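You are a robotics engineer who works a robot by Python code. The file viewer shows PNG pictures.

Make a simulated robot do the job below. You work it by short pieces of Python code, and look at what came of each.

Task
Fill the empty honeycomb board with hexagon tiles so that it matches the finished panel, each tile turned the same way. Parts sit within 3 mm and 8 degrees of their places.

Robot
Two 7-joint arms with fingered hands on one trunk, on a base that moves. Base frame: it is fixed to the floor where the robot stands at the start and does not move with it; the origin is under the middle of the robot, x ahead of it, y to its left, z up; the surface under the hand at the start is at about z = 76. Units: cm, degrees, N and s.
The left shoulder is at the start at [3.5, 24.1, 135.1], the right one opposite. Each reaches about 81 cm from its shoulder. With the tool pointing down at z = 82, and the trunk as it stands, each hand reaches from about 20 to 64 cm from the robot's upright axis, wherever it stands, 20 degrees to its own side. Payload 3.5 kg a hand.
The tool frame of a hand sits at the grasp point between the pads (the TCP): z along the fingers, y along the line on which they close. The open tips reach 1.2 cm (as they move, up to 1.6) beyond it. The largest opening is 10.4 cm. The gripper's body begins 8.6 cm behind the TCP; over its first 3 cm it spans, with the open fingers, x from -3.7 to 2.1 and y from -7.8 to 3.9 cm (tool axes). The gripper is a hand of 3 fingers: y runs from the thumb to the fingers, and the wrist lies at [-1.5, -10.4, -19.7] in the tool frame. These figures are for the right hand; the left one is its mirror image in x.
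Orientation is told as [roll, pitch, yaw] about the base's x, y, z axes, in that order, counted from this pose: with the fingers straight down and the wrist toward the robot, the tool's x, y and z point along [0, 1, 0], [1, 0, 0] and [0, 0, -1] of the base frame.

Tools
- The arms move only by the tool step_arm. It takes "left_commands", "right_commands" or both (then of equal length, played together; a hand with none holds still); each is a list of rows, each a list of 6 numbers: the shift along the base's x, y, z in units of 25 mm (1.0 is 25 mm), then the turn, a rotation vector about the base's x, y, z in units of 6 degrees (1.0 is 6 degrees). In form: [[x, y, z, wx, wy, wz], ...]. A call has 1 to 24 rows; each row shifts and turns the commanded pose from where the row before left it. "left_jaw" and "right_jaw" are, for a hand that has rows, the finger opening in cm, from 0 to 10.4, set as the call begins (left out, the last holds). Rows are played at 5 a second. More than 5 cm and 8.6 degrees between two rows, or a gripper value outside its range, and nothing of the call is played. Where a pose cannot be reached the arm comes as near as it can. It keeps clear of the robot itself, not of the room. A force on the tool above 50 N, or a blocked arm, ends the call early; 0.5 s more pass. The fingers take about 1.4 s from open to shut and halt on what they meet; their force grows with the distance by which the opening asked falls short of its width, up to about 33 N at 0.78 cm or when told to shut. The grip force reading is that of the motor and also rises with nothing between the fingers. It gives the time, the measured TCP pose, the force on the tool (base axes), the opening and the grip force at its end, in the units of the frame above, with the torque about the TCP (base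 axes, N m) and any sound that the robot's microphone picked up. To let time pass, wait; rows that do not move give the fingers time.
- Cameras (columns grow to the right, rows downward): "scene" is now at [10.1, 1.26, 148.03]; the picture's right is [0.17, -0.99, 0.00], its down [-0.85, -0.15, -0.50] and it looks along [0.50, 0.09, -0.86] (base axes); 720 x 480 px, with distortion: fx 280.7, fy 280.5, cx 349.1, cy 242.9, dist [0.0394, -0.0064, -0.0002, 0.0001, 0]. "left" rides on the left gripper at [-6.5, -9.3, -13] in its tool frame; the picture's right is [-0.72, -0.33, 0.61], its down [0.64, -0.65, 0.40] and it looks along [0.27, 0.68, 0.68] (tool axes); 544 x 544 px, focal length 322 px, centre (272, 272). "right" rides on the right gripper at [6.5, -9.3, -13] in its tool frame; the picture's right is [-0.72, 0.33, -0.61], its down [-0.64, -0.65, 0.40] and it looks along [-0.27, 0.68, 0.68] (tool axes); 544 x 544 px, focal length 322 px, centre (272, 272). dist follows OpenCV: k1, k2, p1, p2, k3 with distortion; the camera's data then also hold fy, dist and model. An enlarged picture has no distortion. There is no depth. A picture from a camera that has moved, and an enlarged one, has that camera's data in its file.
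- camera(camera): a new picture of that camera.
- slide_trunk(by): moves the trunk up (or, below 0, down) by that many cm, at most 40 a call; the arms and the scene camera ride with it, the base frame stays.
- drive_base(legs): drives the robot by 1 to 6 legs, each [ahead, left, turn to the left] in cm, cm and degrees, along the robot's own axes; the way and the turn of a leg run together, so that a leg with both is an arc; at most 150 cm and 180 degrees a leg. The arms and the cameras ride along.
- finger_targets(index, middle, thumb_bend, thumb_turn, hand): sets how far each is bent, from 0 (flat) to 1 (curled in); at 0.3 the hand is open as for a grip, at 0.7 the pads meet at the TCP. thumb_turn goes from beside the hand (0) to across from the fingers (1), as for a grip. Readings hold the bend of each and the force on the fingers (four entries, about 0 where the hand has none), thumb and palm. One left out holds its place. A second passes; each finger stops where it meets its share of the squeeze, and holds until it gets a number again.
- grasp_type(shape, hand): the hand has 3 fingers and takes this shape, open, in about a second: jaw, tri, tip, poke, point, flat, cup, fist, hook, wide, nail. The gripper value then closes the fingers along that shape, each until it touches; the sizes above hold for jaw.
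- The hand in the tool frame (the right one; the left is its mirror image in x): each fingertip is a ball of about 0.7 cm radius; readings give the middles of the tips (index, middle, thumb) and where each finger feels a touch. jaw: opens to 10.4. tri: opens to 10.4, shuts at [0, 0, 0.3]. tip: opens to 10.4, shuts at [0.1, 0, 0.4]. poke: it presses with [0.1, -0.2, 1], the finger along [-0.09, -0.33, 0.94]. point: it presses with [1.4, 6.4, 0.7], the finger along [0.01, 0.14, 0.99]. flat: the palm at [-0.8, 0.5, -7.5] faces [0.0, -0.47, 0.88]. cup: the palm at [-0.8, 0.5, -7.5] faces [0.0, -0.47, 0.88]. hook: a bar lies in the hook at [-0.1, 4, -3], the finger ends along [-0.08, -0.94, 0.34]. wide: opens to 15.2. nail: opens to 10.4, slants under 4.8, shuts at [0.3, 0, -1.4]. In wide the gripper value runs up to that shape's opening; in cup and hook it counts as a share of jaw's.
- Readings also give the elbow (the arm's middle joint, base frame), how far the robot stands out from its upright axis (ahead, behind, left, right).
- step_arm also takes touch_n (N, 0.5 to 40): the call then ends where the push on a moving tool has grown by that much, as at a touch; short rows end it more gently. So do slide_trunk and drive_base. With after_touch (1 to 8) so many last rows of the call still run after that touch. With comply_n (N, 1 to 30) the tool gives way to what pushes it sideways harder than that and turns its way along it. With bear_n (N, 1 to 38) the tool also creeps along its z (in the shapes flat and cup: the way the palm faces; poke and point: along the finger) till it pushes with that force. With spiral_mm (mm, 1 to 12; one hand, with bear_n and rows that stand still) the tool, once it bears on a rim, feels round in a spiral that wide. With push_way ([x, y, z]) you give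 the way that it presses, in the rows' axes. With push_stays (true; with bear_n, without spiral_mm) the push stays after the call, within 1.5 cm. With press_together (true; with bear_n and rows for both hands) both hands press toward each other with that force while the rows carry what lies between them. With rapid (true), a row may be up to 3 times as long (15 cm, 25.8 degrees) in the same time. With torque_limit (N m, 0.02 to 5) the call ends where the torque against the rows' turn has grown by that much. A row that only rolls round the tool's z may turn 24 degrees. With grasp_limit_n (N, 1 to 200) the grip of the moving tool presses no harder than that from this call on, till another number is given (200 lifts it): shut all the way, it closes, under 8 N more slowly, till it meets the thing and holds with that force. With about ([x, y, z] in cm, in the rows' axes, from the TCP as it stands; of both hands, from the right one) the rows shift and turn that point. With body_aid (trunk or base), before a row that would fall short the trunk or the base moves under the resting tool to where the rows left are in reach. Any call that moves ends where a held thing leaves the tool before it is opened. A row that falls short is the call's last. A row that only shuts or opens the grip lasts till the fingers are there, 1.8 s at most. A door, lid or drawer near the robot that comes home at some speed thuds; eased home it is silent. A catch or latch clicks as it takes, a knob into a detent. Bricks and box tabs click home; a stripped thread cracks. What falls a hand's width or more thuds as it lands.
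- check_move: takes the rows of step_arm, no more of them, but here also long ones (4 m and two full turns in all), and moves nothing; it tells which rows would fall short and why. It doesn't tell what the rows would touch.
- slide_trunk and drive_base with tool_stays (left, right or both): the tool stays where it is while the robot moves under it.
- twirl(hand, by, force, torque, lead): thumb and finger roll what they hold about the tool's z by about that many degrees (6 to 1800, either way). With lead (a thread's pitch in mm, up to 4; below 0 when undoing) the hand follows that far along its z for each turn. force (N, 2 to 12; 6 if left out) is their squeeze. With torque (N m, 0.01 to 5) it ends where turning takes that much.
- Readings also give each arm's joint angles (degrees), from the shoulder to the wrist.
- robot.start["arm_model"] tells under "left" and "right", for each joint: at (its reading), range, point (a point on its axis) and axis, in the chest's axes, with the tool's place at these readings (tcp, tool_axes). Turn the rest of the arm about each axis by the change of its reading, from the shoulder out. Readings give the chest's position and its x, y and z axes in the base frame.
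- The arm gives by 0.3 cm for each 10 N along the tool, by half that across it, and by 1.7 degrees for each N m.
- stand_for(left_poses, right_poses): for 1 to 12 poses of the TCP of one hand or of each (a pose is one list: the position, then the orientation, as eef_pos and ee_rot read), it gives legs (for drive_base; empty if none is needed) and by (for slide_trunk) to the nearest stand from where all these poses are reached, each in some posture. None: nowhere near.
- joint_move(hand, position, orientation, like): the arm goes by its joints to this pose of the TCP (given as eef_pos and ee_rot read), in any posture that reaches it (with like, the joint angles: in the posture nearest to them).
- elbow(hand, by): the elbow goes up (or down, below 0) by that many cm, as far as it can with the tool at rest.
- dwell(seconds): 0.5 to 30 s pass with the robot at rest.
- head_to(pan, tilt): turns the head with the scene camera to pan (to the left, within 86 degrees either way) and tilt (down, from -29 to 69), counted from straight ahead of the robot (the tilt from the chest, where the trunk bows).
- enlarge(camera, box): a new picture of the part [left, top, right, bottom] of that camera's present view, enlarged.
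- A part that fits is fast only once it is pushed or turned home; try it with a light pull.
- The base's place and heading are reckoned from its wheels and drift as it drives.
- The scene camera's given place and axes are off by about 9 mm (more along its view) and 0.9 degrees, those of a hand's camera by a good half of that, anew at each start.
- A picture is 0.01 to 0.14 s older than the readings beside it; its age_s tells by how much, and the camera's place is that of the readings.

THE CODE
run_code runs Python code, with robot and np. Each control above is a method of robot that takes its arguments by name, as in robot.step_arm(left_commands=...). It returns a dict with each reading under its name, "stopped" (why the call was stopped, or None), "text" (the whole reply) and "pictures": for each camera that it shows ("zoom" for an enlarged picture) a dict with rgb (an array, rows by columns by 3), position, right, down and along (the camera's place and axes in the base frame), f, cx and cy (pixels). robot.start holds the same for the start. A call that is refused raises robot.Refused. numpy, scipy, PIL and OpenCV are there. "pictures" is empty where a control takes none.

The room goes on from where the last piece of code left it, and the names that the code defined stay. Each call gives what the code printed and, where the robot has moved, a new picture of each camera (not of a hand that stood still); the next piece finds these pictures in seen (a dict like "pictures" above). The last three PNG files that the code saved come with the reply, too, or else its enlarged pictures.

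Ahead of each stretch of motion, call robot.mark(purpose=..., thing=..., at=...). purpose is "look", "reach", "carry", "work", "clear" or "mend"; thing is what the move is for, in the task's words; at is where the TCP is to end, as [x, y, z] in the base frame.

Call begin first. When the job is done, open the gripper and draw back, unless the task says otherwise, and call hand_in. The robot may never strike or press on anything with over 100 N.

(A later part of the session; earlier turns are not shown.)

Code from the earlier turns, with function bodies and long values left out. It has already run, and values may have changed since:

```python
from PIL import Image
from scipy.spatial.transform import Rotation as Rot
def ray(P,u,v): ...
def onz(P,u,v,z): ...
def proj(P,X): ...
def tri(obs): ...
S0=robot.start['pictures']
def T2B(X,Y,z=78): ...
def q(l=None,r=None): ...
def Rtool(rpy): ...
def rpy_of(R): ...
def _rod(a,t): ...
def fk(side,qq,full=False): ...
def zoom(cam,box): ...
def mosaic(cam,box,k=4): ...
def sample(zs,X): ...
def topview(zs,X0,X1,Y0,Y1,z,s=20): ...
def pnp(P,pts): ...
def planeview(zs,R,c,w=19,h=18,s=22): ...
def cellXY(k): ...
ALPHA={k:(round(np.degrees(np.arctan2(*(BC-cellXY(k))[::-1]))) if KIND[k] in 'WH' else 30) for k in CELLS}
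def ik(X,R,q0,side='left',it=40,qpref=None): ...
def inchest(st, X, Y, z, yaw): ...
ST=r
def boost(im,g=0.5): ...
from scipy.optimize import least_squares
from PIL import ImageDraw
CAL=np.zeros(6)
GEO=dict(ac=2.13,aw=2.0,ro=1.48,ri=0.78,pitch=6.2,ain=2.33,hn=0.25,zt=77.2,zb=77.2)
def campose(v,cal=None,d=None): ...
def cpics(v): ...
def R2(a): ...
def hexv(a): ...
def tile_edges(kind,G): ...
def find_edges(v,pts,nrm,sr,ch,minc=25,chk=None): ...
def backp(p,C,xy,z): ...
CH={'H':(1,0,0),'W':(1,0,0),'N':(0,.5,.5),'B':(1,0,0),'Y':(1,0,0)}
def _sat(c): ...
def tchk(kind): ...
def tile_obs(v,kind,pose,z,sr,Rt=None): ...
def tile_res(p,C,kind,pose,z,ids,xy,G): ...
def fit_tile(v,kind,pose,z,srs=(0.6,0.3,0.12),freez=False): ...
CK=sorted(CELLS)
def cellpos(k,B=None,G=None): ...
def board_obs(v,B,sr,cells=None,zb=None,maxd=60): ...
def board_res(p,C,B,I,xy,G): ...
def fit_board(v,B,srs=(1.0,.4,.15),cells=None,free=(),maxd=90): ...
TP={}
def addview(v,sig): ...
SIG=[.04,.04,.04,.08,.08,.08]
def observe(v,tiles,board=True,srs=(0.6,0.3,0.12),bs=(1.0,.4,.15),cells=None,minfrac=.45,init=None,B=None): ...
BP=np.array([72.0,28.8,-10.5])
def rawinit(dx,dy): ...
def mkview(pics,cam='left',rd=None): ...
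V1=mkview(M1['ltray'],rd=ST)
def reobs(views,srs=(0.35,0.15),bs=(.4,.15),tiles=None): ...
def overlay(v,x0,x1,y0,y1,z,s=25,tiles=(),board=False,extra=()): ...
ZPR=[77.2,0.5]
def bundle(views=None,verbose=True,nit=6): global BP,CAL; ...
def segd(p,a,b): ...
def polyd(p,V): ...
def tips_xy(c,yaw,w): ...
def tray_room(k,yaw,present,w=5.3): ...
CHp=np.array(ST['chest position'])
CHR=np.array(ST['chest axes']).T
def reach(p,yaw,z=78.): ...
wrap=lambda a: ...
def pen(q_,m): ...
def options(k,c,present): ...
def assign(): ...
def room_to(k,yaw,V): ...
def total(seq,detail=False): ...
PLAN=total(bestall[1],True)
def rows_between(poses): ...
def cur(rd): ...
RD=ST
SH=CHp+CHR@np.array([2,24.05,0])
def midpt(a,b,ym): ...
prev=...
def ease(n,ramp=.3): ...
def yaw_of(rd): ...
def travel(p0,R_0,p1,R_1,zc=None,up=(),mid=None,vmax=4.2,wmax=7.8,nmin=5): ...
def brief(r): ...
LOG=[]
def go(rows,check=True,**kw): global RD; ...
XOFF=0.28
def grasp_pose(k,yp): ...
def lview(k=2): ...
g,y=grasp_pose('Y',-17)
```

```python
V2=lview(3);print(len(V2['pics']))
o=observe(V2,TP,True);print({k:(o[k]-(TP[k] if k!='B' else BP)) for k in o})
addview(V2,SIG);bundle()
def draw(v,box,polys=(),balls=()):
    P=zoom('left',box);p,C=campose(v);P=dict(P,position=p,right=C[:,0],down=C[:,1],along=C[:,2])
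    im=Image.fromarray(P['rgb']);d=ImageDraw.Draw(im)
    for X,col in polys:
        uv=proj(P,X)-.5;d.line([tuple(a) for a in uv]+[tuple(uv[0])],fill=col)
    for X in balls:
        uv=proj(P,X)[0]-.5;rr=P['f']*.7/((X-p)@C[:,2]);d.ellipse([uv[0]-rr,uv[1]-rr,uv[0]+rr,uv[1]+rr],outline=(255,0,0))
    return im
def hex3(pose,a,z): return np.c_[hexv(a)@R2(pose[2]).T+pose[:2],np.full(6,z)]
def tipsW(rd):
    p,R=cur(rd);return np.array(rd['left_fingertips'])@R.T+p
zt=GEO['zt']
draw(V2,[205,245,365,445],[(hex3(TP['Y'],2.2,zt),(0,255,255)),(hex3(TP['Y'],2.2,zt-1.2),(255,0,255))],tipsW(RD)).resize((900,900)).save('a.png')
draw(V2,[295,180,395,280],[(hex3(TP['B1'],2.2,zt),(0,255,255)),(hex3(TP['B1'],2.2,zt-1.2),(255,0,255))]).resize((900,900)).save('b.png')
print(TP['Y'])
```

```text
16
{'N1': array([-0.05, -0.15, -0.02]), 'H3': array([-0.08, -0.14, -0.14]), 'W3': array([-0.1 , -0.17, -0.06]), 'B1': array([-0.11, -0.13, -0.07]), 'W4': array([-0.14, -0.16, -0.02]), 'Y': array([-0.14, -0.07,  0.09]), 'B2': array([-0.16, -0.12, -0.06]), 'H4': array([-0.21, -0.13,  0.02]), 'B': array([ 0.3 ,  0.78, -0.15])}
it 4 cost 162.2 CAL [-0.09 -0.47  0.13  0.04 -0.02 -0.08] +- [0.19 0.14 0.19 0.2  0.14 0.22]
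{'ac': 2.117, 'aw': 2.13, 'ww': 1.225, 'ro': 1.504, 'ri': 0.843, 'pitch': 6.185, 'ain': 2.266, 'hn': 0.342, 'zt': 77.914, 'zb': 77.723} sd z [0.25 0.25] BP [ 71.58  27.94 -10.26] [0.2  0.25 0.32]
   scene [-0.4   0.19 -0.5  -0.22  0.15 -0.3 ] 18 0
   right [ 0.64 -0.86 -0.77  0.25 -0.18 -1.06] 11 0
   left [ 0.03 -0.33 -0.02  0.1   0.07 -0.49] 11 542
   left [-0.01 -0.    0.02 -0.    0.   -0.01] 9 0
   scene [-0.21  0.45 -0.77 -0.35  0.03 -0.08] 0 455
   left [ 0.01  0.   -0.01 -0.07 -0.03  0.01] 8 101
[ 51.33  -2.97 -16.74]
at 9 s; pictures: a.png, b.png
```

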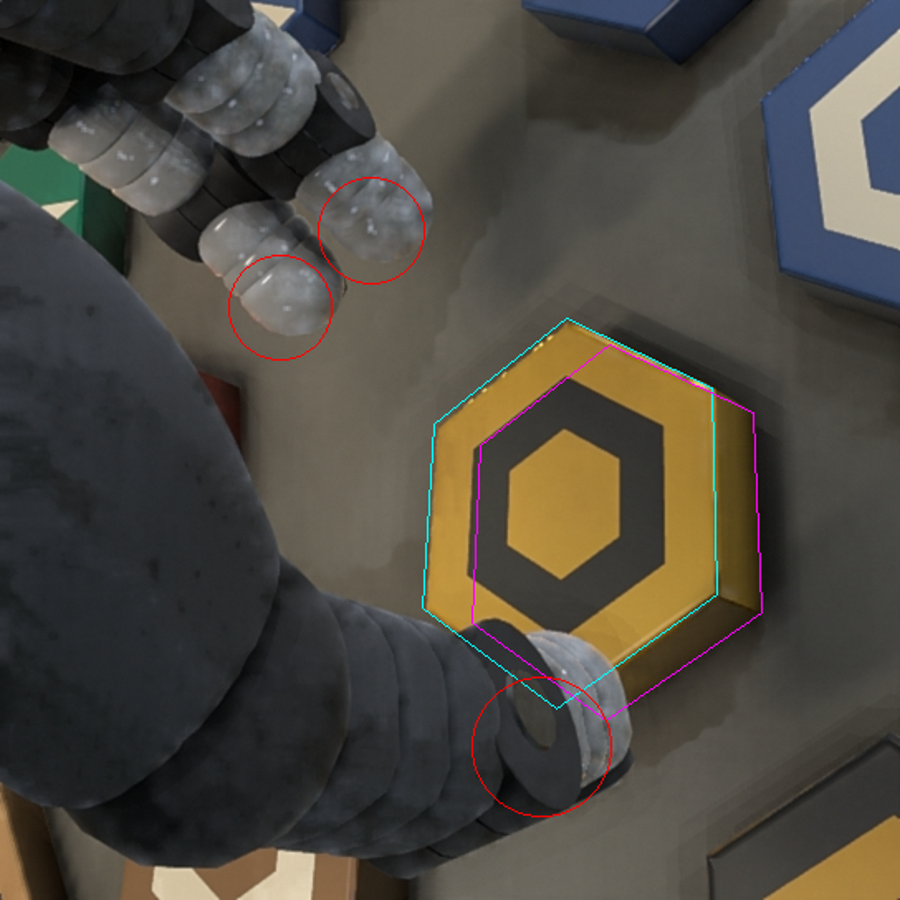

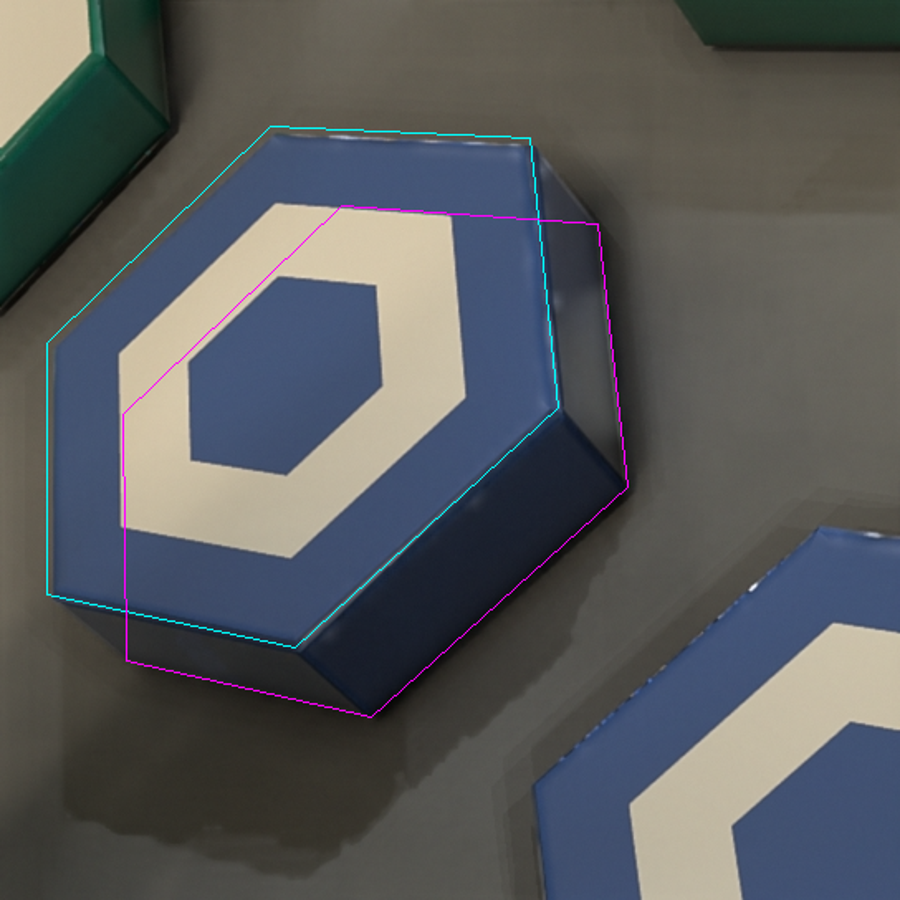

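```python
def descend(rd,dxy,dyaw,steps,share=None,level=True):
    """rows going down by steps; the side correction is spent over the first rows"""
    n=len(steps);share=np.array(share if share is not None else [.5,.35,.15]);share=np.r_[share,np.zeros(n)][:n]
    w=np.array([0,0,dyaw],float)
    if level: w[:2]=-np.degrees(Rot.from_matrix(cur(rd)[1]@Rtool([0,0,yaw_of(rd)]).T).as_rotvec())[:2]*.7
    return [[float(a) for a in np.r_[dxy[0]*s/2.5,dxy[1]*s/2.5,-h/2.5,w*s/6]] for s,h in zip(share,steps)]
XOFF=0.15;g,y=grasp_pose('Y',-17);p,_=cur(RD);print(g-p[:2],y-yaw_of(RD))
go(descend(RD,g-p[:2],y-yaw_of(RD),[.45]*6+[.25]+[.12]*11),touch_n=2.5);
```

```text
[ 0.1  -0.35] -0.03615096500641002
t 11.8 stopped stopped in row 14 (left hand): the force on the tool changed by as much as was asked; the commanded pose now lies on the row's line, as far along as the tool got pos [51.5, -3.14, 77.95] rot [0.2, -0.1, -16.7] F [0.0, 1.1, 1.1] w 5.33 gf 0.0 ff [0.0, 0.8, 0.0, 0.0, 0.0, 0.1]
   tips [[-0.63, 3.38, 0.34], [1.09, 3.43, 0.38], [-0.03, -3.48, 0.31]] q [-11.9, 11.7, -7.9, 123.3, -17.6, -77.2, 45.7] chest [9.07, 2.89, 123.19]
    ['left_touch: [-, [0.72, 3.25, 1.18], -]', "left joints allow a turn about the tool's z of: [270.0, -30.0]", "stopped in row 14 (left hand): the force on the tool changed by as much as was asked; the commanded pose now lies on the row's line, as far along as the tool got"]
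at 12 s; pictures: scene, left
```

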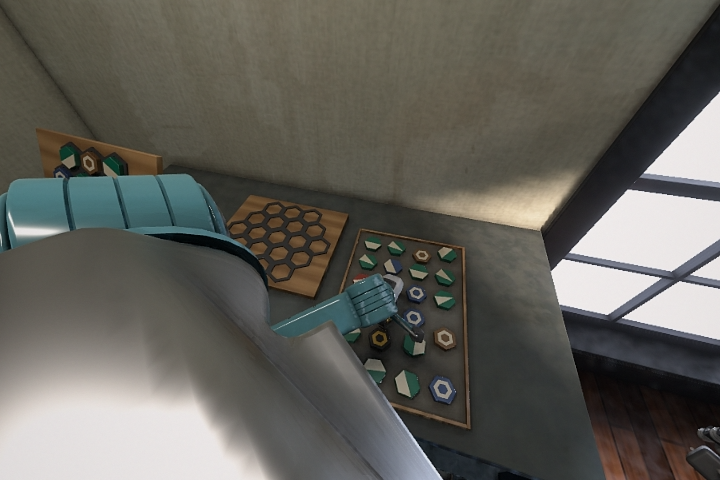

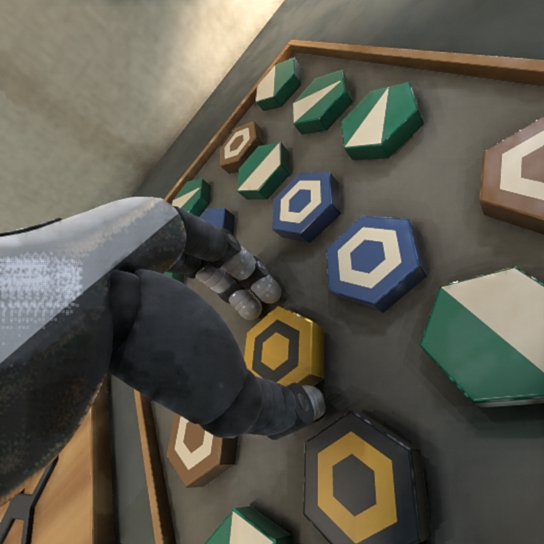

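```python
V3=lview(3);o=observe(V3,TP,False);print({k:(o[k]-(TP[k] if k!='B' else BP)) for k in o})
addview(V3,SIG);ZPR[:]=[77.97,.06];bundle();zt=GEO['zt']
draw(V3,[205,255,355,445],[(hex3(TP['Y'],2.19,zt),(0,255,255)),(hex3(TP['Y'],2.19,zt-1.2),(255,0,255))],tipsW(RD)).resize((900,900)).save('a.png')
Image.fromarray(zoom('scene',[360,280,420,340])['rgb']).save('b.png')
p,R=cur(RD);print(R.T@(np.r_[TP['Y'][:2],zt]-p))
```

```text
{'N1': array([0.28, 0.05, 0.18]), 'H3': array([0.26, 0.06, 0.04]), 'W3': array([0.26, 0.03, 0.04]), 'B1': array([0.24, 0.06, 0.02]), 'W4': array([0.23, 0.03, 0.  ]), 'N2': array([0.21, 0.16, 0.23]), 'Y': array([0.21, 0.11, 0.14]), 'B2': array([0.2 , 0.06, 0.03])}
it 2 cost 190.0 CAL [-0.1  -0.31  0.06  0.03 -0.05 -0.12] +- [0.11 0.1  0.1  0.19 0.13 0.21]
{'ac': 2.112, 'aw': 2.12, 'ww': 1.222, 'ro': 1.5, 'ri': 0.842, 'pitch': 6.173, 'ain': 2.262, 'hn': 0.341, 'zt': 77.982, 'zb': 77.788} sd z [0.06 0.06] BP [ 71.45  28.06 -10.2 ] [0.18 0.24 0.31]
   scene [-0.38  0.32 -0.58 -0.22  0.15 -0.26] 18 0
   right [ 0.61 -0.7  -0.79  0.25 -0.19 -1.01] 11 0
   left [ 0.15 -0.3  -0.03  0.1   0.09 -0.48] 11 542
   left [-0.   -0.    0.02  0.    0.   -0.  ] 9 0
   scene [-0.21  0.57 -0.82 -0.35  0.03 -0.03] 0 455
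   left [ 0.08  0.04  0.03 -0.07 -0.02  0.02] 8 101
   left [-0.08 -0.03 -0.04 -0.02 -0.03 -0.01] 8 0
[ 0.26 -0.31 -0.03]
at 12 s; pictures: a.png, b.png
```

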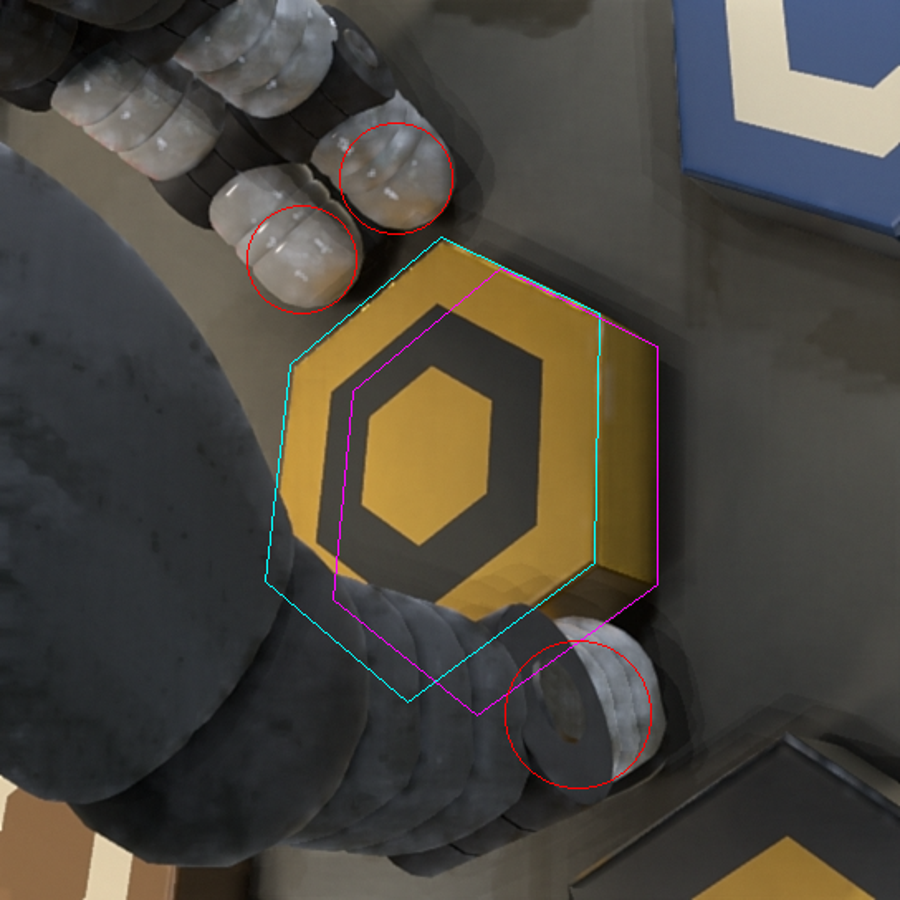

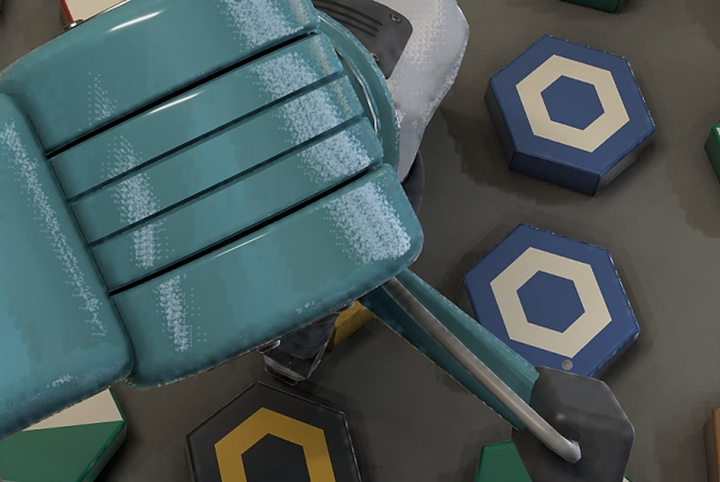

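```python
SIG=[.08,.08,.07,.15,.15,.15]
for v in (V1,V2,V3): v['sig']=np.array(SIG)
def truetool(v):
    """TCP pose that goes with the corrected camera of this view"""
    p,R=cur(v['rd']);Q=Rot.from_rotvec(np.radians(v['d'][3:])).as_matrix()
    return v['pos']+v['d'][:3]+Q@(p-v['pos']),Q@R
bundle(verbose=False);print(CAL)
p,R=truetool(V3);e=R.T@(np.r_[TP['Y'][:2],GEO['zt']]-p);print(p,e)
d=R@np.array([0,e[1]+.03,0])
go([[float(d[0]/2.5),float(d[1]/2.5),.2/2.5,0,0,0]])
go([[0,0,0,0,0,0]],check=False,left_jaw=3.4,grasp_limit_n=9);
V4=lview(3);o=observe(V4,TP,False);print({k:(o[k]-(TP[k] if k!='B' else BP)) for k in o})
draw(V4,[205,255,355,445],[],tipsW(RD)).resize((900,900)).save('a.png')
```

```text
[-0.11 -0.29  0.05  0.01 -0.04 -0.07]
[51.44 -3.19 77.92] [ 0.34 -0.28 -0.06]
t 12.5 stopped None pos [51.15, -3.13, 78.1] rot [0.2, -0.1, -16.7] F [0.6, 0.1, -1.1] w 5.33 gf 0.2 ff [0.0, 0.1, 0.1, 0.0, 0.0, 0.0]
   tips [[-0.63, 3.38, 0.34], [1.09, 3.43, 0.38], [-0.03, -3.48, 0.31]] q [-12.3, 11.6, -8.1, 124.0, -17.8, -77.6, 45.7] chest [9.09, 2.88, 123.19]
    ["left joints allow a turn about the tool's z of: [270.0, -30.0]"]
t 13.8 stopped None pos [51.15, -3.14, 78.09] rot [0.2, -0.1, -16.7] F [-0.2, 0.1, 1.2] w 3.93 gf 8.6 ff [5.3, 3.0, 0.0, 0.1, 8.1, 0.1]
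   tips [[-0.69, 2.64, 0.42], [1.07, 2.67, 0.47], [0.08, -2.74, 0.35]] q [-12.3, 11.6, -8.1, 124.0, -17.8, -77.6, 45.7] chest [9.09, 2.88, 123.19]
    ['left_mean force: [0.18, -0.07, -0.09]', 'left_touch: [[-0.56, 2.25, 0.44], [1.07, 2.19, 0.37], [0.02, -2.2, 0.29]]', 'right_mean force: [0.28, 0.02, 0.08]', "left joints allow a turn about the tool's z of: [270.0, -30.0]"]
{'N1': array([-0.15,  0.19, -0.2 ]), 'H3': array([-0.13,  0.18, -0.14]), 'B1': array([-0.12,  0.18,  0.06]), 'W4': array([-0.12,  0.19,  0.02]), 'N2': array([-0.11,  0.16,  0.  ]), 'Y': array([ 0.08,  0.11, -0.  ]), 'B2': array([-0.11,  0.17,  0.01]), 'H4': array([-0.11,  0.16,  0.15])}
at 14 s; pictures: scene, left, a.png
```

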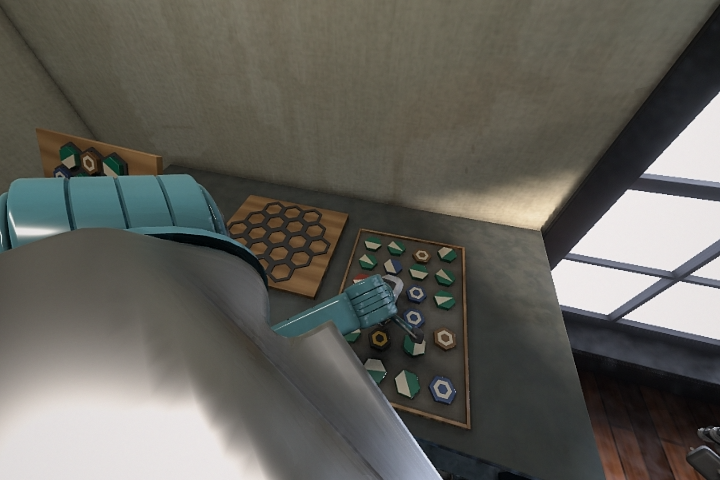

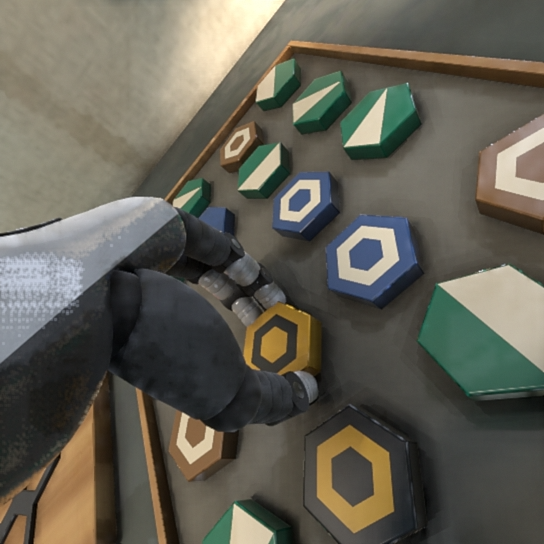

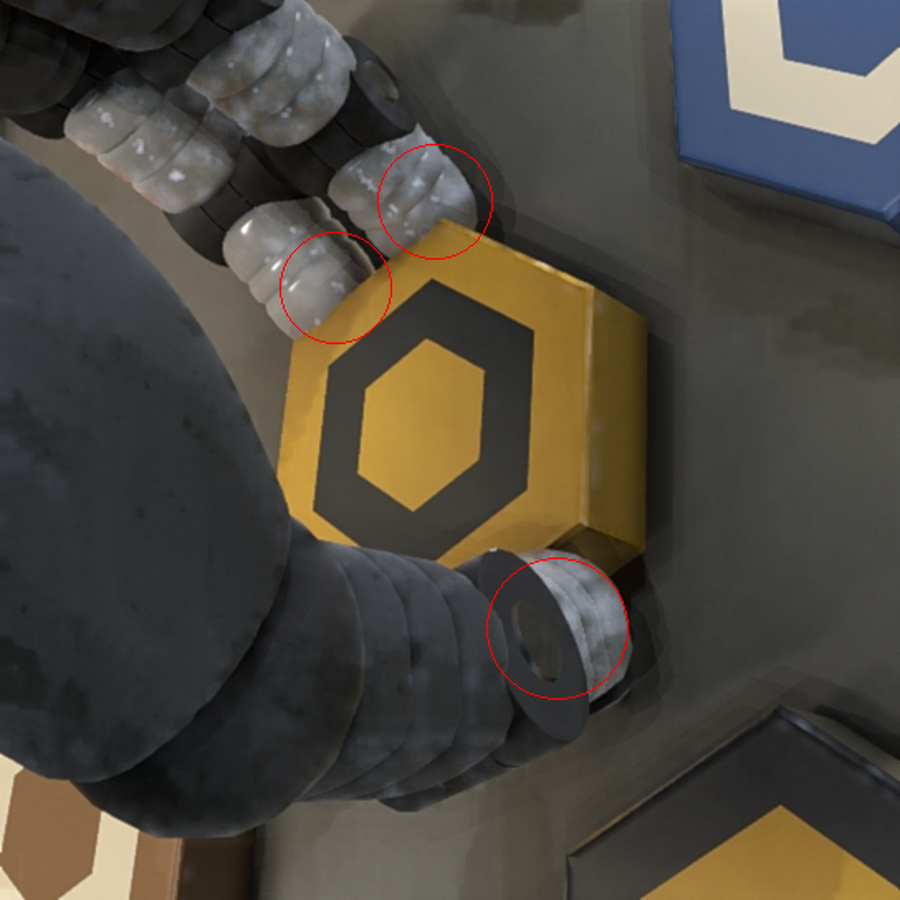

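```python
def locate(v):
    def f(d):
        p,C=campose(v,None,d);o=[d/np.array(SIG)*.02]
        for k,(ids,xy) in v['T'].items(): o.append(tile_res(p,C,k[0],TP[k],GEO['zt'],ids,xy,GEO)*.6)
        if v['Bo'] is not None: o.append(board_res(p,C,BP,*v['Bo'],GEO)*.6)
        return np.concatenate(o)
    s=least_squares(f,v['d'],loss='cauchy',f_scale=.02);v['d']=s.x;return s.x
def fit6(v,kind,c,Rm,srs=(.4,.15,.08),sig=(1,1,.3,3,3,20)):
    """free pose of a tile's top face: centre c, axes Rm (z up)"""
    p,C=campose(v);E=tile_edges(kind,GEO);x=np.zeros(6);c=np.array(c,float)
    pose=lambda x:(c+x[:3],Rot.from_rotvec(np.radians(x[3:])).as_matrix()@Rm)
    ids=[];P=[];N=[]
    for j,(a,b) in enumerate(E):
        L=np.linalg.norm(b-a);t=np.linspace(.12,.88,max(6,int(L*9)))
        P.append(a+t[:,None]*(b-a));N.append(np.tile([-(b-a)[1]/L,(b-a)[0]/L],(len(t),1)));ids+=[j]*len(t)
    P=np.concatenate(P);N=np.concatenate(N);ids=np.array(ids);P=np.c_[P,0*P[:,0]];N=np.c_[N,0*N[:,0]]
    for sr in srs:
        cc,RR=pose(x);ok,xy=find_edges(v,P@RR.T+cc,N@RR.T,sr,CH[kind],20,tchk(kind))
        if ok.sum()<15: return None
        i_=ids[ok];xy=xy[ok]
        def f(x):
            cc,RR=pose(x);return np.r_[tile_res(RR.T@(p-cc),RR.T@C,kind,np.zeros(3),0.,i_,xy,GEO),x/np.array(sig)*.012*(8 if sr>.2 else 1)*np.array([.1,.1,1,1,1,.1])]
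        s=least_squares(f,x,loss='soft_l1' if sr>.2 else 'cauchy',f_scale=.03 if sr>.2 else .012);x=s.x
    cc,RR=pose(x);sd=np.sqrt(np.diag(np.linalg.inv(s.jac.T@s.jac)))*.012
    return dict(c=cc,R=RR,x=x,sd=sd,frac=ok.mean(),rms=float(np.sqrt(np.mean(np.minimum(s.fun[:-6]**2,.0025)))),yaw=np.degrees(np.arctan2(RR[1,0],RR[0,0])),tilt=np.degrees(RR[:2,2]),cnt=np.bincount(i_,minlength=len(E)))
Rz=lambda a:Rot.from_euler('z',a,degrees=True).as_matrix()
def show6(n,f): print(n,'c',f['c'],'yaw %.2f'%f['yaw'],'tilt',f['tilt'],'sd',np.round(f['sd'],3).tolist(),'frac %.2f rms %.3f'%(f['frac'],f['rms']),f['cnt'])
def near_view(extra=()):
    return mkview(mosaic('left',[0,0,544,544],3)+[zoom('left',[222,285,342,405])],rd=RD)
V4['pics'].append(zoom('left',[222,285,342,405]));del V4['T']['Y'];addview(V4,SIG);locate(V4);bundle()
f=fit6(V4,'Y',np.r_[TP['Y'][:2],GEO['zt']],Rz(TP['Y'][2]));show6('held',f)
show6('B2',fit6(V4,'B',np.r_[TP['B2'][:2],GEO['zt']],Rz(TP['B2'][2])))
p,R=truetool(V4);HELD=(R.T@(f['c']-p),R.T@f['R']);print('in tool',HELD[0])
def place_pose(c,yrel,held,zgap):
    """TCP pose that holds the tile level over cell c, its underside zgap over the cell floor"""
    Rn=Rtool([0,0,yrel+BP[2]]);Rt=Rn@held[1];a=np.degrees(np.arctan2(Rt[1,0],Rt[0,0]))
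    da=(BP[2]+30-a+30)%60-30;Rn=Rz(da)@Rn
    return np.r_[cellpos(c),GEO['zb']+1.2+zgap]-Rn@held[0],Rn,wrap(a+da-BP[2])
pt,Rn,al=place_pose((2,2),30,HELD,2.2);print(pt,rpy_of(Rn),al)
robot.mark(purpose='carry',thing='yellow ring tile to the centre cell',at=[float(pt[0]),float(pt[1]),79.4])
p0,R_0=cur(RD)
go(travel(p0,R_0,pt,Rn,zc=83.5,up=(.7,1.5),mid=midpt(p0[:2],pt[:2],0)));
```

```text
it 2 cost 193.6 CAL [-0.05 -0.33  0.    0.01 -0.04 -0.09] +- [0.15 0.15 0.13 0.2  0.14 0.22]
{'ac': 2.113, 'aw': 2.121, 'ww': 1.222, 'ro': 1.501, 'ri': 0.842, 'pitch': 6.176, 'ain': 2.263, 'hn': 0.342, 'zt': 77.98, 'zb': 77.785} sd z [0.06 0.06] BP [ 71.38  28.09 -10.2 ] [0.23 0.27 0.32]
   scene [-0.49  0.32 -0.52 -0.22  0.16 -0.25] 18 0
   right [ 0.53 -0.7  -0.76  0.25 -0.17 -1.01] 11 0
   left [ 0.1  -0.22 -0.02  0.08  0.06 -0.47] 11 542
   left [-0.01 -0.01  0.04 -0.03  0.01  0.02] 9 0
   scene [-0.32  0.58 -0.79 -0.35  0.03 -0.03] 0 455
   left [ 0.06  0.09  0.03 -0.1  -0.03  0.03] 8 101
   left [-0.1   0.01 -0.05 -0.04 -0.05  0.01] 8 0
   left [ 0.06 -0.1   0.01 -0.05  0.   -0.04] 7 0
held c [51.39 -2.84 77.97] yaw -16.42 tilt [ 0.82 -0.27] sd [0.022, 0.008, 0.027, 0.159, 0.187, 0.211] frac 0.91 rms 0.010 [15  6 12 15 15 15  8  8  8  8  8  8]
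B2 c [50.18 -9.38 77.99] yaw -13.34 tilt [ 0.08 -0.02] sd [0.013, 0.004, 0.018, 0.166, 0.168, 0.182] frac 1.00 rms 0.002 [15 15 15 15 15 15  8  8  8  8  8  8]
in tool [0.45 0.05 0.14]
[71.48 27.65 81.32] [ 0.    0.   19.47] 30.0
t 17.0 stopped None pos [71.83, 27.78, 81.41] rot [-0.2, 0.1, 19.5] F [-0.1, 0.9, -0.1] w 3.84 gf 9.3 ff [5.1, 3.5, 0.0, 0.1, 8.7, 0.1]
   tips [[-0.58, 2.6, 0.35], [1.07, 2.67, 0.47], [-0.02, -2.79, 0.33]] q [-17.8, 27.0, 43.0, 103.7, 12.5, -71.6, 41.2] chest [9.07, 2.91, 123.26]
    ['left_touch: [[-0.65, 2.21, 0.43], [1.09, 2.04, 0.45], [0.07, -2.22, 0.3]]', "left joints allow a turn about the tool's z of: [150.0, -150.0]"]
at 17 s; pictures: scene, left, 196_zoom.png
```

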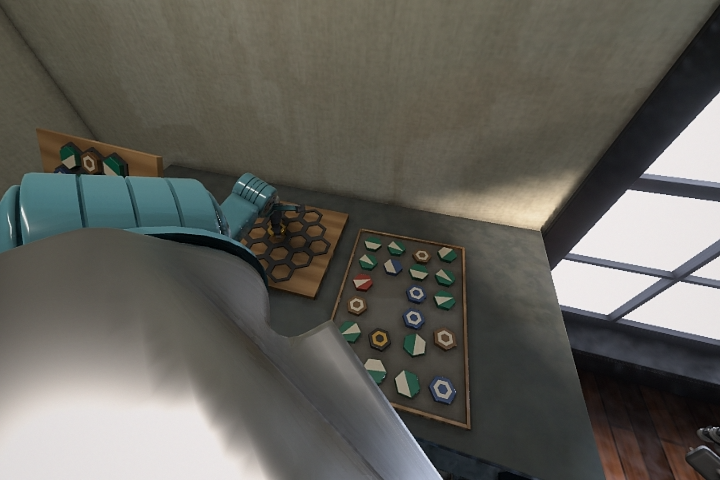

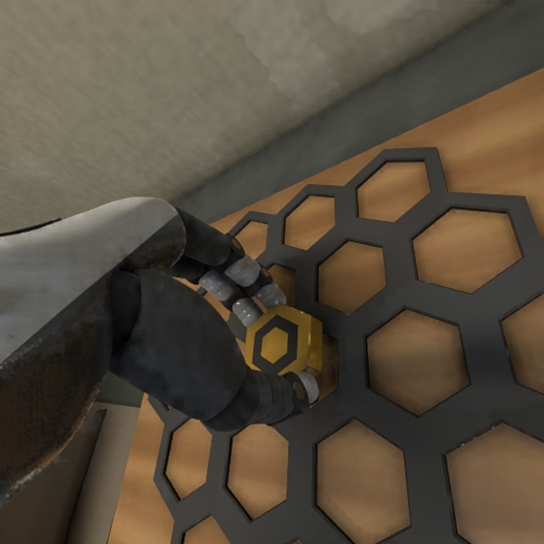

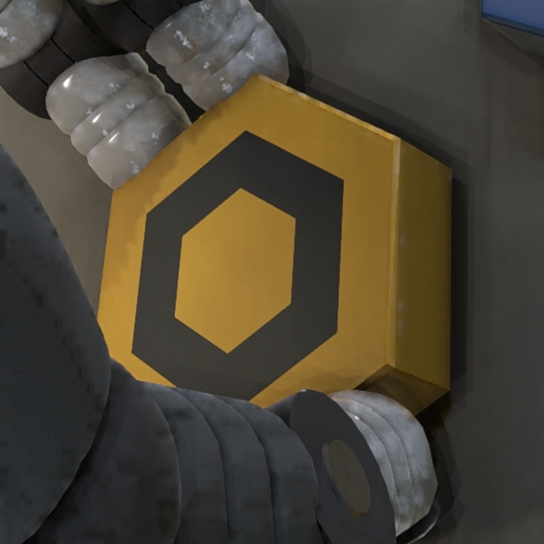

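```python
V5=near_view();o=observe(V5,[],True);print(o['B']-BP,len(V5['Bo'][0]))
addview(V5,SIG);bundle();reobs([V5]);bundle(verbose=False);print(CAL,BP,GEO)
p,R=truetool(V5);f=fit6(V5,'Y',p+R@HELD[0],R@HELD[1]);show6('held',f);print('in tool',R.T@(f['c']-p),HELD[0])
cc=cellpos((2,2));print('cell',cc,'diff',cc-f['c'][:2],'gap',f['c'][2]-1.2-GEO['zb'])
zb=GEO['zb']
draw(V5,[225,270,385,430],[(hex3(np.r_[cellpos(k),BP[2]+30],GEO['ain'],zb),(0,255,255)) for k in CK if np.linalg.norm(cellpos(k)-cc)<7]+[(hex3(np.r_[f['c'][:2],f['yaw']],2.18,f['c'][2]-dz),(255,0,255)) for dz in (0,1.2)]).resize((900,900)).save('a.png')
```

```text
[-0.04  0.28  0.13] 336
it 2 cost 221.6 CAL [-0.07 -0.23 -0.06 -0.12 -0.13 -0.23] +- [0.14 0.12 0.12 0.14 0.1  0.16]
{'ac': 2.114, 'aw': 2.122, 'ww': 1.223, 'ro': 1.502, 'ri': 0.843, 'pitch': 6.18, 'ain': 2.264, 'hn': 0.338, 'zt': 77.979, 'zb': 77.791} sd z [0.06 0.06] BP [71.18 28.36 -9.96] [0.13 0.2  0.22]
   right [ 0.46 -0.6  -0.73  0.25 -0.18 -0.77] 11 0
   left [ 0.06 -0.21 -0.    0.08  0.06 -0.44] 11 542
   left [-0.05 -0.04  0.04 -0.03  0.01  0.04] 9 0
   scene [-0.43  0.6  -0.75 -0.35  0.03  0.22] 0 455
   left [ 0.07  0.12  0.02 -0.09 -0.04  0.07] 8 101
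   left [-0.09  0.04 -0.05 -0.04 -0.05  0.04] 8 0
   left [ 0.08 -0.07  0.01 -0.05  0.   -0.01] 7 0
   left [-0.01 -0.05 -0.01  0.    0.01 -0.09] 0 336
[-0.07 -0.23 -0.06 -0.12 -0.13 -0.23] [71.18 28.36 -9.96] {'ac': 2.1143516768906983, 'aw': 2.1219701552799797, 'ro': 1.5024479358790397, 'ri': 0.8426484714271499, 'pitch': 6.180346804507096, 'ain': 2.263960089154006, 'hn': 0.3376576822449057, 'zt': 77.97883030843956, 'zb': 77.79044231892114, 'ww': 1.2233406131668665}
held c [71.59 28.09 81.26] yaw 20.10 tilt [0.85 0.7 ] sd [0.013, 0.019, 0.027, 0.178, 0.17, 0.209] frac 0.91 rms 0.010 [15  6 12 15 15 15  8  8  8  8  8  8]
in tool [ 0.43 -0.1   0.13] [0.45 0.05 0.14]
cell [71.18 28.36] diff [-0.41  0.27] gap 2.2720793863234974
at 17 s; pictures: a.png
```

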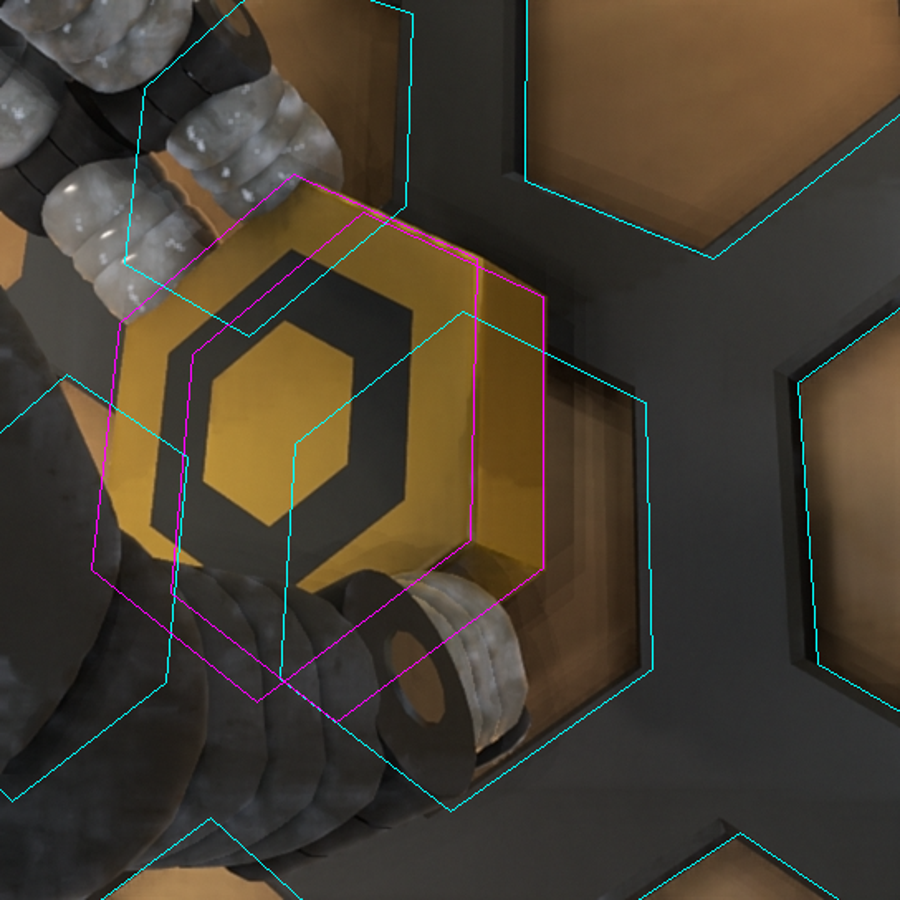

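```python
def measure(c,kind,add=False,cells=None,quiet=False):
    """held tile against cell c, in one view"""
    global HELD
    v=near_view();v['cells']=cells;observe(v,[],True,cells=cells);locate(v);observe(v,[],True,bs=(.25,.12),cells=cells);locate(v)
    p,R=truetool(v);f=fit6(v,kind,p+R@HELD[0],R@HELD[1])
    pc,C=campose(v);rb=board_res(pc,C,BP,*v['Bo'],GEO)
    HELD=(R.T@(f['c']-p),R.T@f['R'])
    bot=f['c']-1.2*f['R'][:,2];d=cellpos(c)-bot[:2];da=(BP[2]+30-f['yaw']+30)%60-30;gap=bot[2]-GEO['zb']
    show6('held',f);print('   view d',v['d'],'n',len(rb),'mad %.3f'%np.median(np.abs(rb)),'in tool',HELD[0],'| to go',np.round(d,3).tolist(),'turn %.2f gap %.2f'%(da,gap),'alpha %.1f want %d'%(wrap(f['yaw']-BP[2]),ALPHA[c]))
    if add: addview(v,SIG)
    return v,f,d,da,gap
bot=f['c']-1.2*f['R'][:,2];d=cc-bot[:2];da=(BP[2]+30-f['yaw']+30)%60-30;gap=bot[2]-GEO['zb'];HELD=(R.T@(f['c']-p),R.T@f['R']);print(d,da,gap)
go(descend(RD,d,da,np.array([.2,.35,.3,.15])*(gap-.75),level=False));
V6,f,d,da,gap=measure((2,2),'Y',True)
```

```text
[-0.39  0.28] -0.055426981861376845 2.272301017122473
t 18.2 stopped None pos [71.21, 28.09, 79.7] rot [-0.1, 0.0, 19.5] F [-0.3, -0.5, 0.3] w 3.81 gf 8.7 ff [5.2, 3.5, 0.0, 0.0, 8.7, 0.1]
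   tips [[-0.58, 2.6, 0.35], [1.07, 2.67, 0.47], [-0.02, -2.79, 0.33]] q [-18.4, 25.3, 42.4, 102.4, 11.5, -68.8, 41.2] chest [9.08, 2.9, 123.26]
    ['left_touch: [[-0.61, 2.16, 0.43], [1.12, 2.23, 0.37], [0.01, -2.13, 0.26]]', "left joints allow a turn about the tool's z of: [140.0, -150.0]"]
held c [70.98 28.39 79.66] yaw 20.09 tilt [0.85 0.63] sd [0.013, 0.019, 0.027, 0.178, 0.169, 0.21] frac 0.91 rms 0.010 [15  6 12 15 15 15  8  8  8  8  8  8]
   view d [ 0.04 -0.01 -0.01 -0.13 -0.02 -0.13] n 335 mad 0.006 in tool [ 0.43 -0.16  0.01] | to go [0.219, -0.017] turn -0.04 gap 0.67 alpha 30.0 want 30
at 18 s; pictures: scene, left, 234_zoom.png, 235_zoom.png, 236_zoom.png
```

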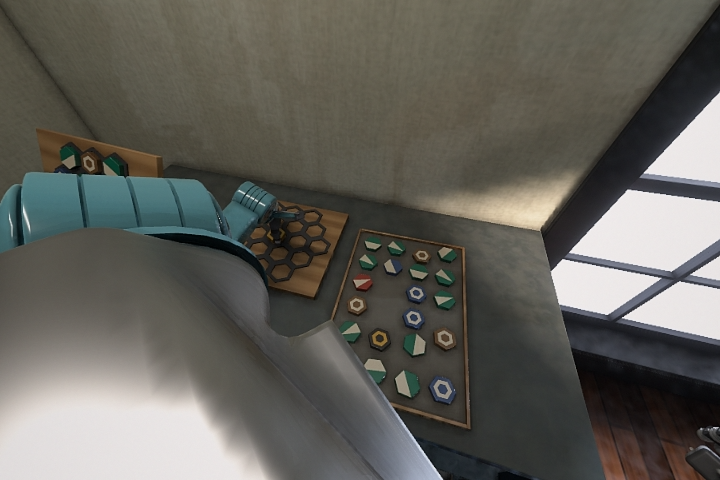

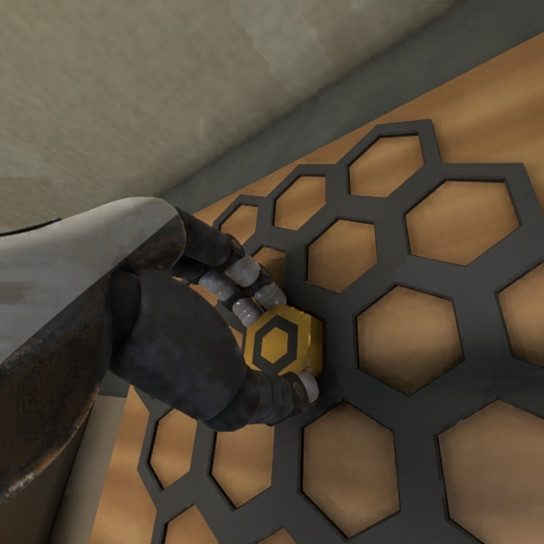

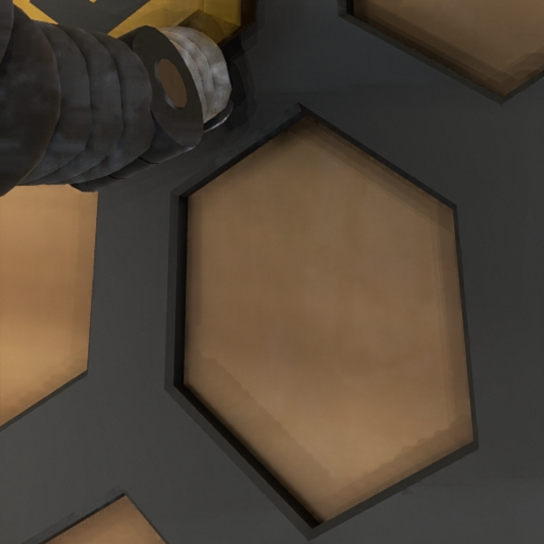

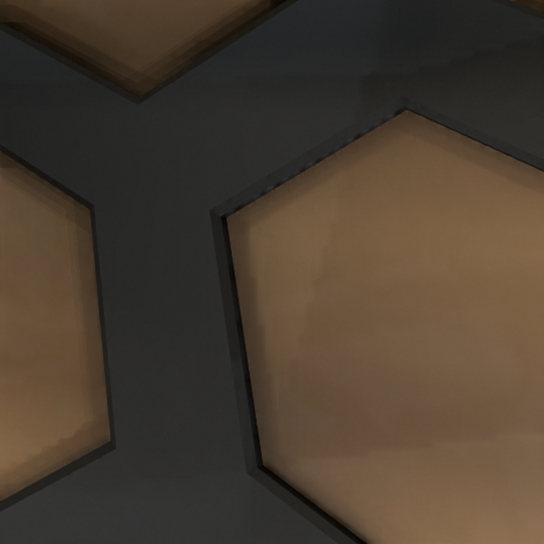

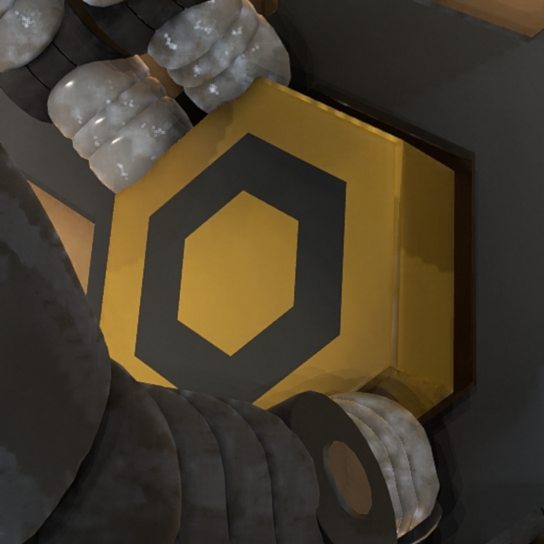

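```python
for n,v in zip('123456',(V1,V2,V3,V4,V5,V6)):
    p,R=cur(v['rd']);print(n,'rd',p,'cam in tool',R.T@(v['pos']-p),np.round(np.degrees(Rot.from_matrix(R.T@v['C']).as_rotvec()),2),'d',v['d'],'spread',np.ptp([P['position'] for P in v['pics']],axis=0))
p,R=cur(robot.start);P=S0['left'];print(R.T@(P['position']-p))
c=robot.camera(camera='left');print(c['text']);print({k:v for k,v in c['pictures']['left'].items() if k!='rgb'},V6['pos'])
```

```text
1 rd [ 43.25 -12.74  96.77] cam in tool [ -6.43  -9.29 -12.92] [ -38.77  -47.74 -134.36] d [-0.05 -0.04  0.04 -0.03  0.01  0.04] spread [0. 0. 0.]
2 rd [51.19 -2.76 81.23] cam in tool [ -6.67  -9.28 -12.87] [ -38.91  -47.93 -134.28] d [ 0.07  0.12  0.02 -0.09 -0.04  0.07] spread [0. 0. 0.]
3 rd [51.5  -3.14 77.95] cam in tool [ -6.51  -9.19 -12.96] [ -38.69  -47.8  -134.34] d [-0.09  0.04 -0.05 -0.04 -0.05  0.04] spread [0. 0. 0.]
4 rd [51.15 -3.14 78.09] cam in tool [ -6.35  -9.31 -12.93] [ -38.73  -47.79 -134.38] d [ 0.08 -0.07  0.01 -0.05  0.   -0.01] spread [0. 0. 0.]
5 rd [71.83 27.78 81.41] cam in tool [ -6.47  -9.34 -12.92] [ -38.88  -47.99 -134.33] d [-0.01 -0.05 -0.01 -0.    0.01 -0.09] spread [0. 0. 0.]
6 rd [71.21 28.09 79.7 ] cam in tool [ -6.5   -9.39 -13.04] [ -38.98  -47.88 -134.31] d [ 0.04 -0.01 -0.01 -0.13 -0.02 -0.13] spread [0. 0. 0.]
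[ -6.44  -9.37 -12.98]
taken
{'position': array([64.52, 18.85, 92.75]), 'right': array([-0.07, -0.79, -0.61]), 'down': array([-0.83,  0.39, -0.4 ]), 'along': array([ 0.55,  0.48, -0.68]), 'f': 321.7, 'cx': 272.0, 'cy': 272.0, 'age_s': 0.015} [64.52 18.85 92.75]
at 18 s; pictures: none, as the robot has not moved
```

```python
CAMT=np.array([-6.48,-9.31,-12.95]);CAMR=Rot.from_rotvec(np.radians([-38.82,-47.86,-134.33])).as_matrix()
def truetool(v):
    Q=Rot.from_rotvec(np.radians(v['d'][3:])).as_matrix();R=Q@v['C']@CAMR.T
    return v['pos']+v['d'][:3]-R@CAMT,R
for n,v in zip('123456',(V1,V2,V3,V4,V5,V6)): print(n,truetool(v)[0],cur(v['rd'])[0],rpy_of(truetool(v)[1]))
p,R=truetool(V6);HELD=(R.T@(f['c']-p),R.T@f['R'])
go(descend(RD,d,0,[.04,.06]+[.09]*8,share=[.6,.4],level=False),touch_n=2);
V7,f,d,da,gap=measure((2,2),'Y',True)
Image.fromarray(V7['pics'][-1]['rgb']).save('a.png')
```

```text
1 [ 43.23 -12.74  96.76] [ 43.25 -12.74  96.77] [ -0.04  -0.02 -49.25]
2 [51.26 -2.83 81.2 ] [51.19 -2.76 81.23] [  0.07   0.16 -16.64]
3 [51.51 -3.18 77.89] [51.5  -3.14 77.95] [  0.11  -0.08 -16.7 ]
4 [51.24 -3.1  78.06] [51.15 -3.14 78.09] [  0.09  -0.04 -16.71]
5 [71.81 27.72 81.38] [71.83 27.78 81.41] [-0.2   0.   19.44]
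6 [71.2  28.02 79.78] [71.21 28.09 79.7 ] [-0.13 -0.03 19.42]
t 20.4 stopped stopped in row 9 (left hand): the force on the tool changed by as much as was asked; the commanded pose now lies on the row's line, as far along as the tool got pos [71.34, 27.99, 79.36] rot [-0.1, 0.0, 19.5] F [0.1, 0.5, 0.1] w 3.81 gf 9.5 ff [5.1, 4.6, 0.1, 0.0, 8.8, 0.0]
   tips [[-0.58, 2.6, 0.35], [1.04, 2.58, 0.38], [-0.02, -2.79, 0.33]] q [-17.8, 25.4, 42.0, 101.3, 11.2, -68.1, 41.2] chest [9.07, 2.89, 123.26]
    ['left_touch: [[-0.61, 2.19, 0.42], [0.91, 2.26, 0.61], [-0.01, -2.22, 0.34]]', "left joints allow a turn about the tool's z of: [140.0, -150.0]", "stopped in row 9 (left hand): the force on the tool changed by as much as was asked; the commanded pose now lies on the row's line, as far along as the tool got"]
held c [71.24 28.32 79.29] yaw 20.22 tilt [0.82 0.48] sd [0.013, 0.018, 0.026, 0.176, 0.167, 0.209] frac 0.92 rms 0.010 [15  7 12 15 15 15  8  8  8  8  8  8]
   view d [ 0.1  -0.05  0.06 -0.02 -0.09 -0.05] n 338 mad 0.006 in tool [ 0.42 -0.09  0.12] | to go [-0.035, 0.053] turn -0.17 gap 0.30 alpha 30.2 want 30
at 20 s; pictures: scene, left, a.png
```

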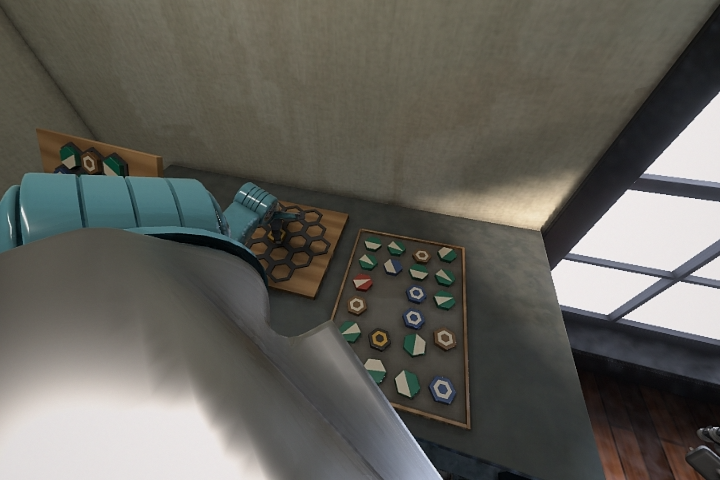

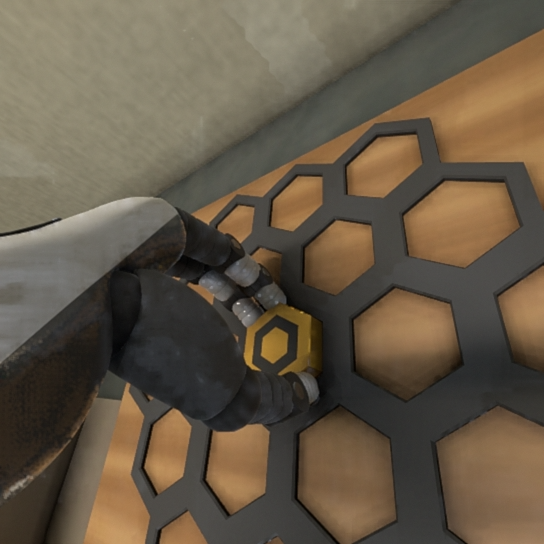

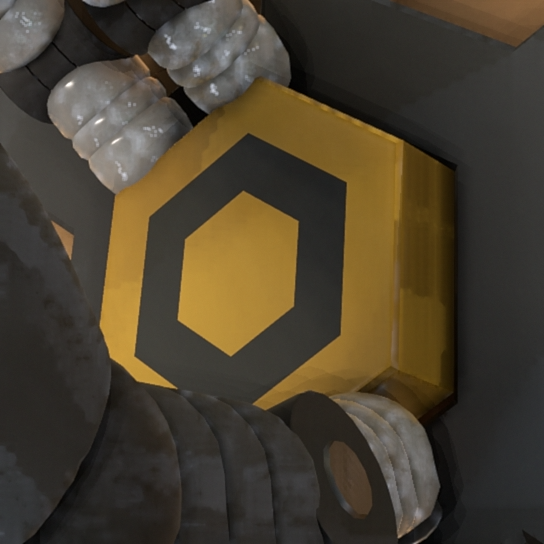

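```python
PLACED={}
def seated(v,c,kind,al):
    f=fit6(v,kind,np.r_[cellpos(c),GEO['zb']+1.2],Rz(al+BP[2]),srs=(.4,.15,.08))
    if f is None: print('no fit',c);return None
    print('seated',c,kind,'off',np.round(f['c'][:2]-cellpos(c),2),'dz %.2f'%(f['c'][2]-GEO['zb']-1.2),'tilt',f['tilt'],'turn err %.1f'%wrap(f['yaw']-BP[2]-al),'frac %.2f'%f['frac'],'sd z %.2f'%f['sd'][2]);return f
def free_cells(c=None): return [k for k in CK if k not in PLACED and k!=c]
def release(c,kind,al,w=4.75):
    p=cur(RD)[0];robot.mark(purpose='clear',thing='tile in its cell',at=[float(a) for a in p])
    go([[0,0,0,0,0,0]],check=False,left_jaw=w)
    v=near_view();v['cells']=free_cells(c);observe(v,[],True,bs=(.4,.15),cells=v['cells']);locate(v)
    f=seated(v,c,kind,al);PLACED[c]=(kind,al);Image.fromarray(v['pics'][-1]['rgb']).save('rel.png');return v,f
V8,f=release((2,2),'Y',30)
```

```text
t 21.6 stopped None pos [71.34, 27.99, 79.36] rot [-0.1, 0.0, 19.5] F [-0.2, -0.7, 0.4] w 4.72 gf 0.2 ff [0.0, 0.3, 0.0, 0.0, 0.1, 0.1]
   tips [[-0.6, 3.08, 0.43], [1.1, 3.29, 0.36], [0.01, -3.23, 0.31]] q [-17.8, 25.4, 42.0, 101.3, 11.2, -68.1, 41.2] chest [9.07, 2.89, 123.26]
    ['left_mean force: [-0.18, -0.05, 0.36]', 'left_touch: [-, [0.62, 3.08, 1.2], -]', 'right_mean force: [-0.11, -0.08, 0.0]', "left joints allow a turn about the tool's z of: [140.0, -150.0]"]
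seated (2, 2) Y off [0.02 0.  ] dz 0.04 tilt [0.08 0.11] turn err -0.1 frac 0.98 sd z 0.02
at 22 s; pictures: scene, left, rel.png
```

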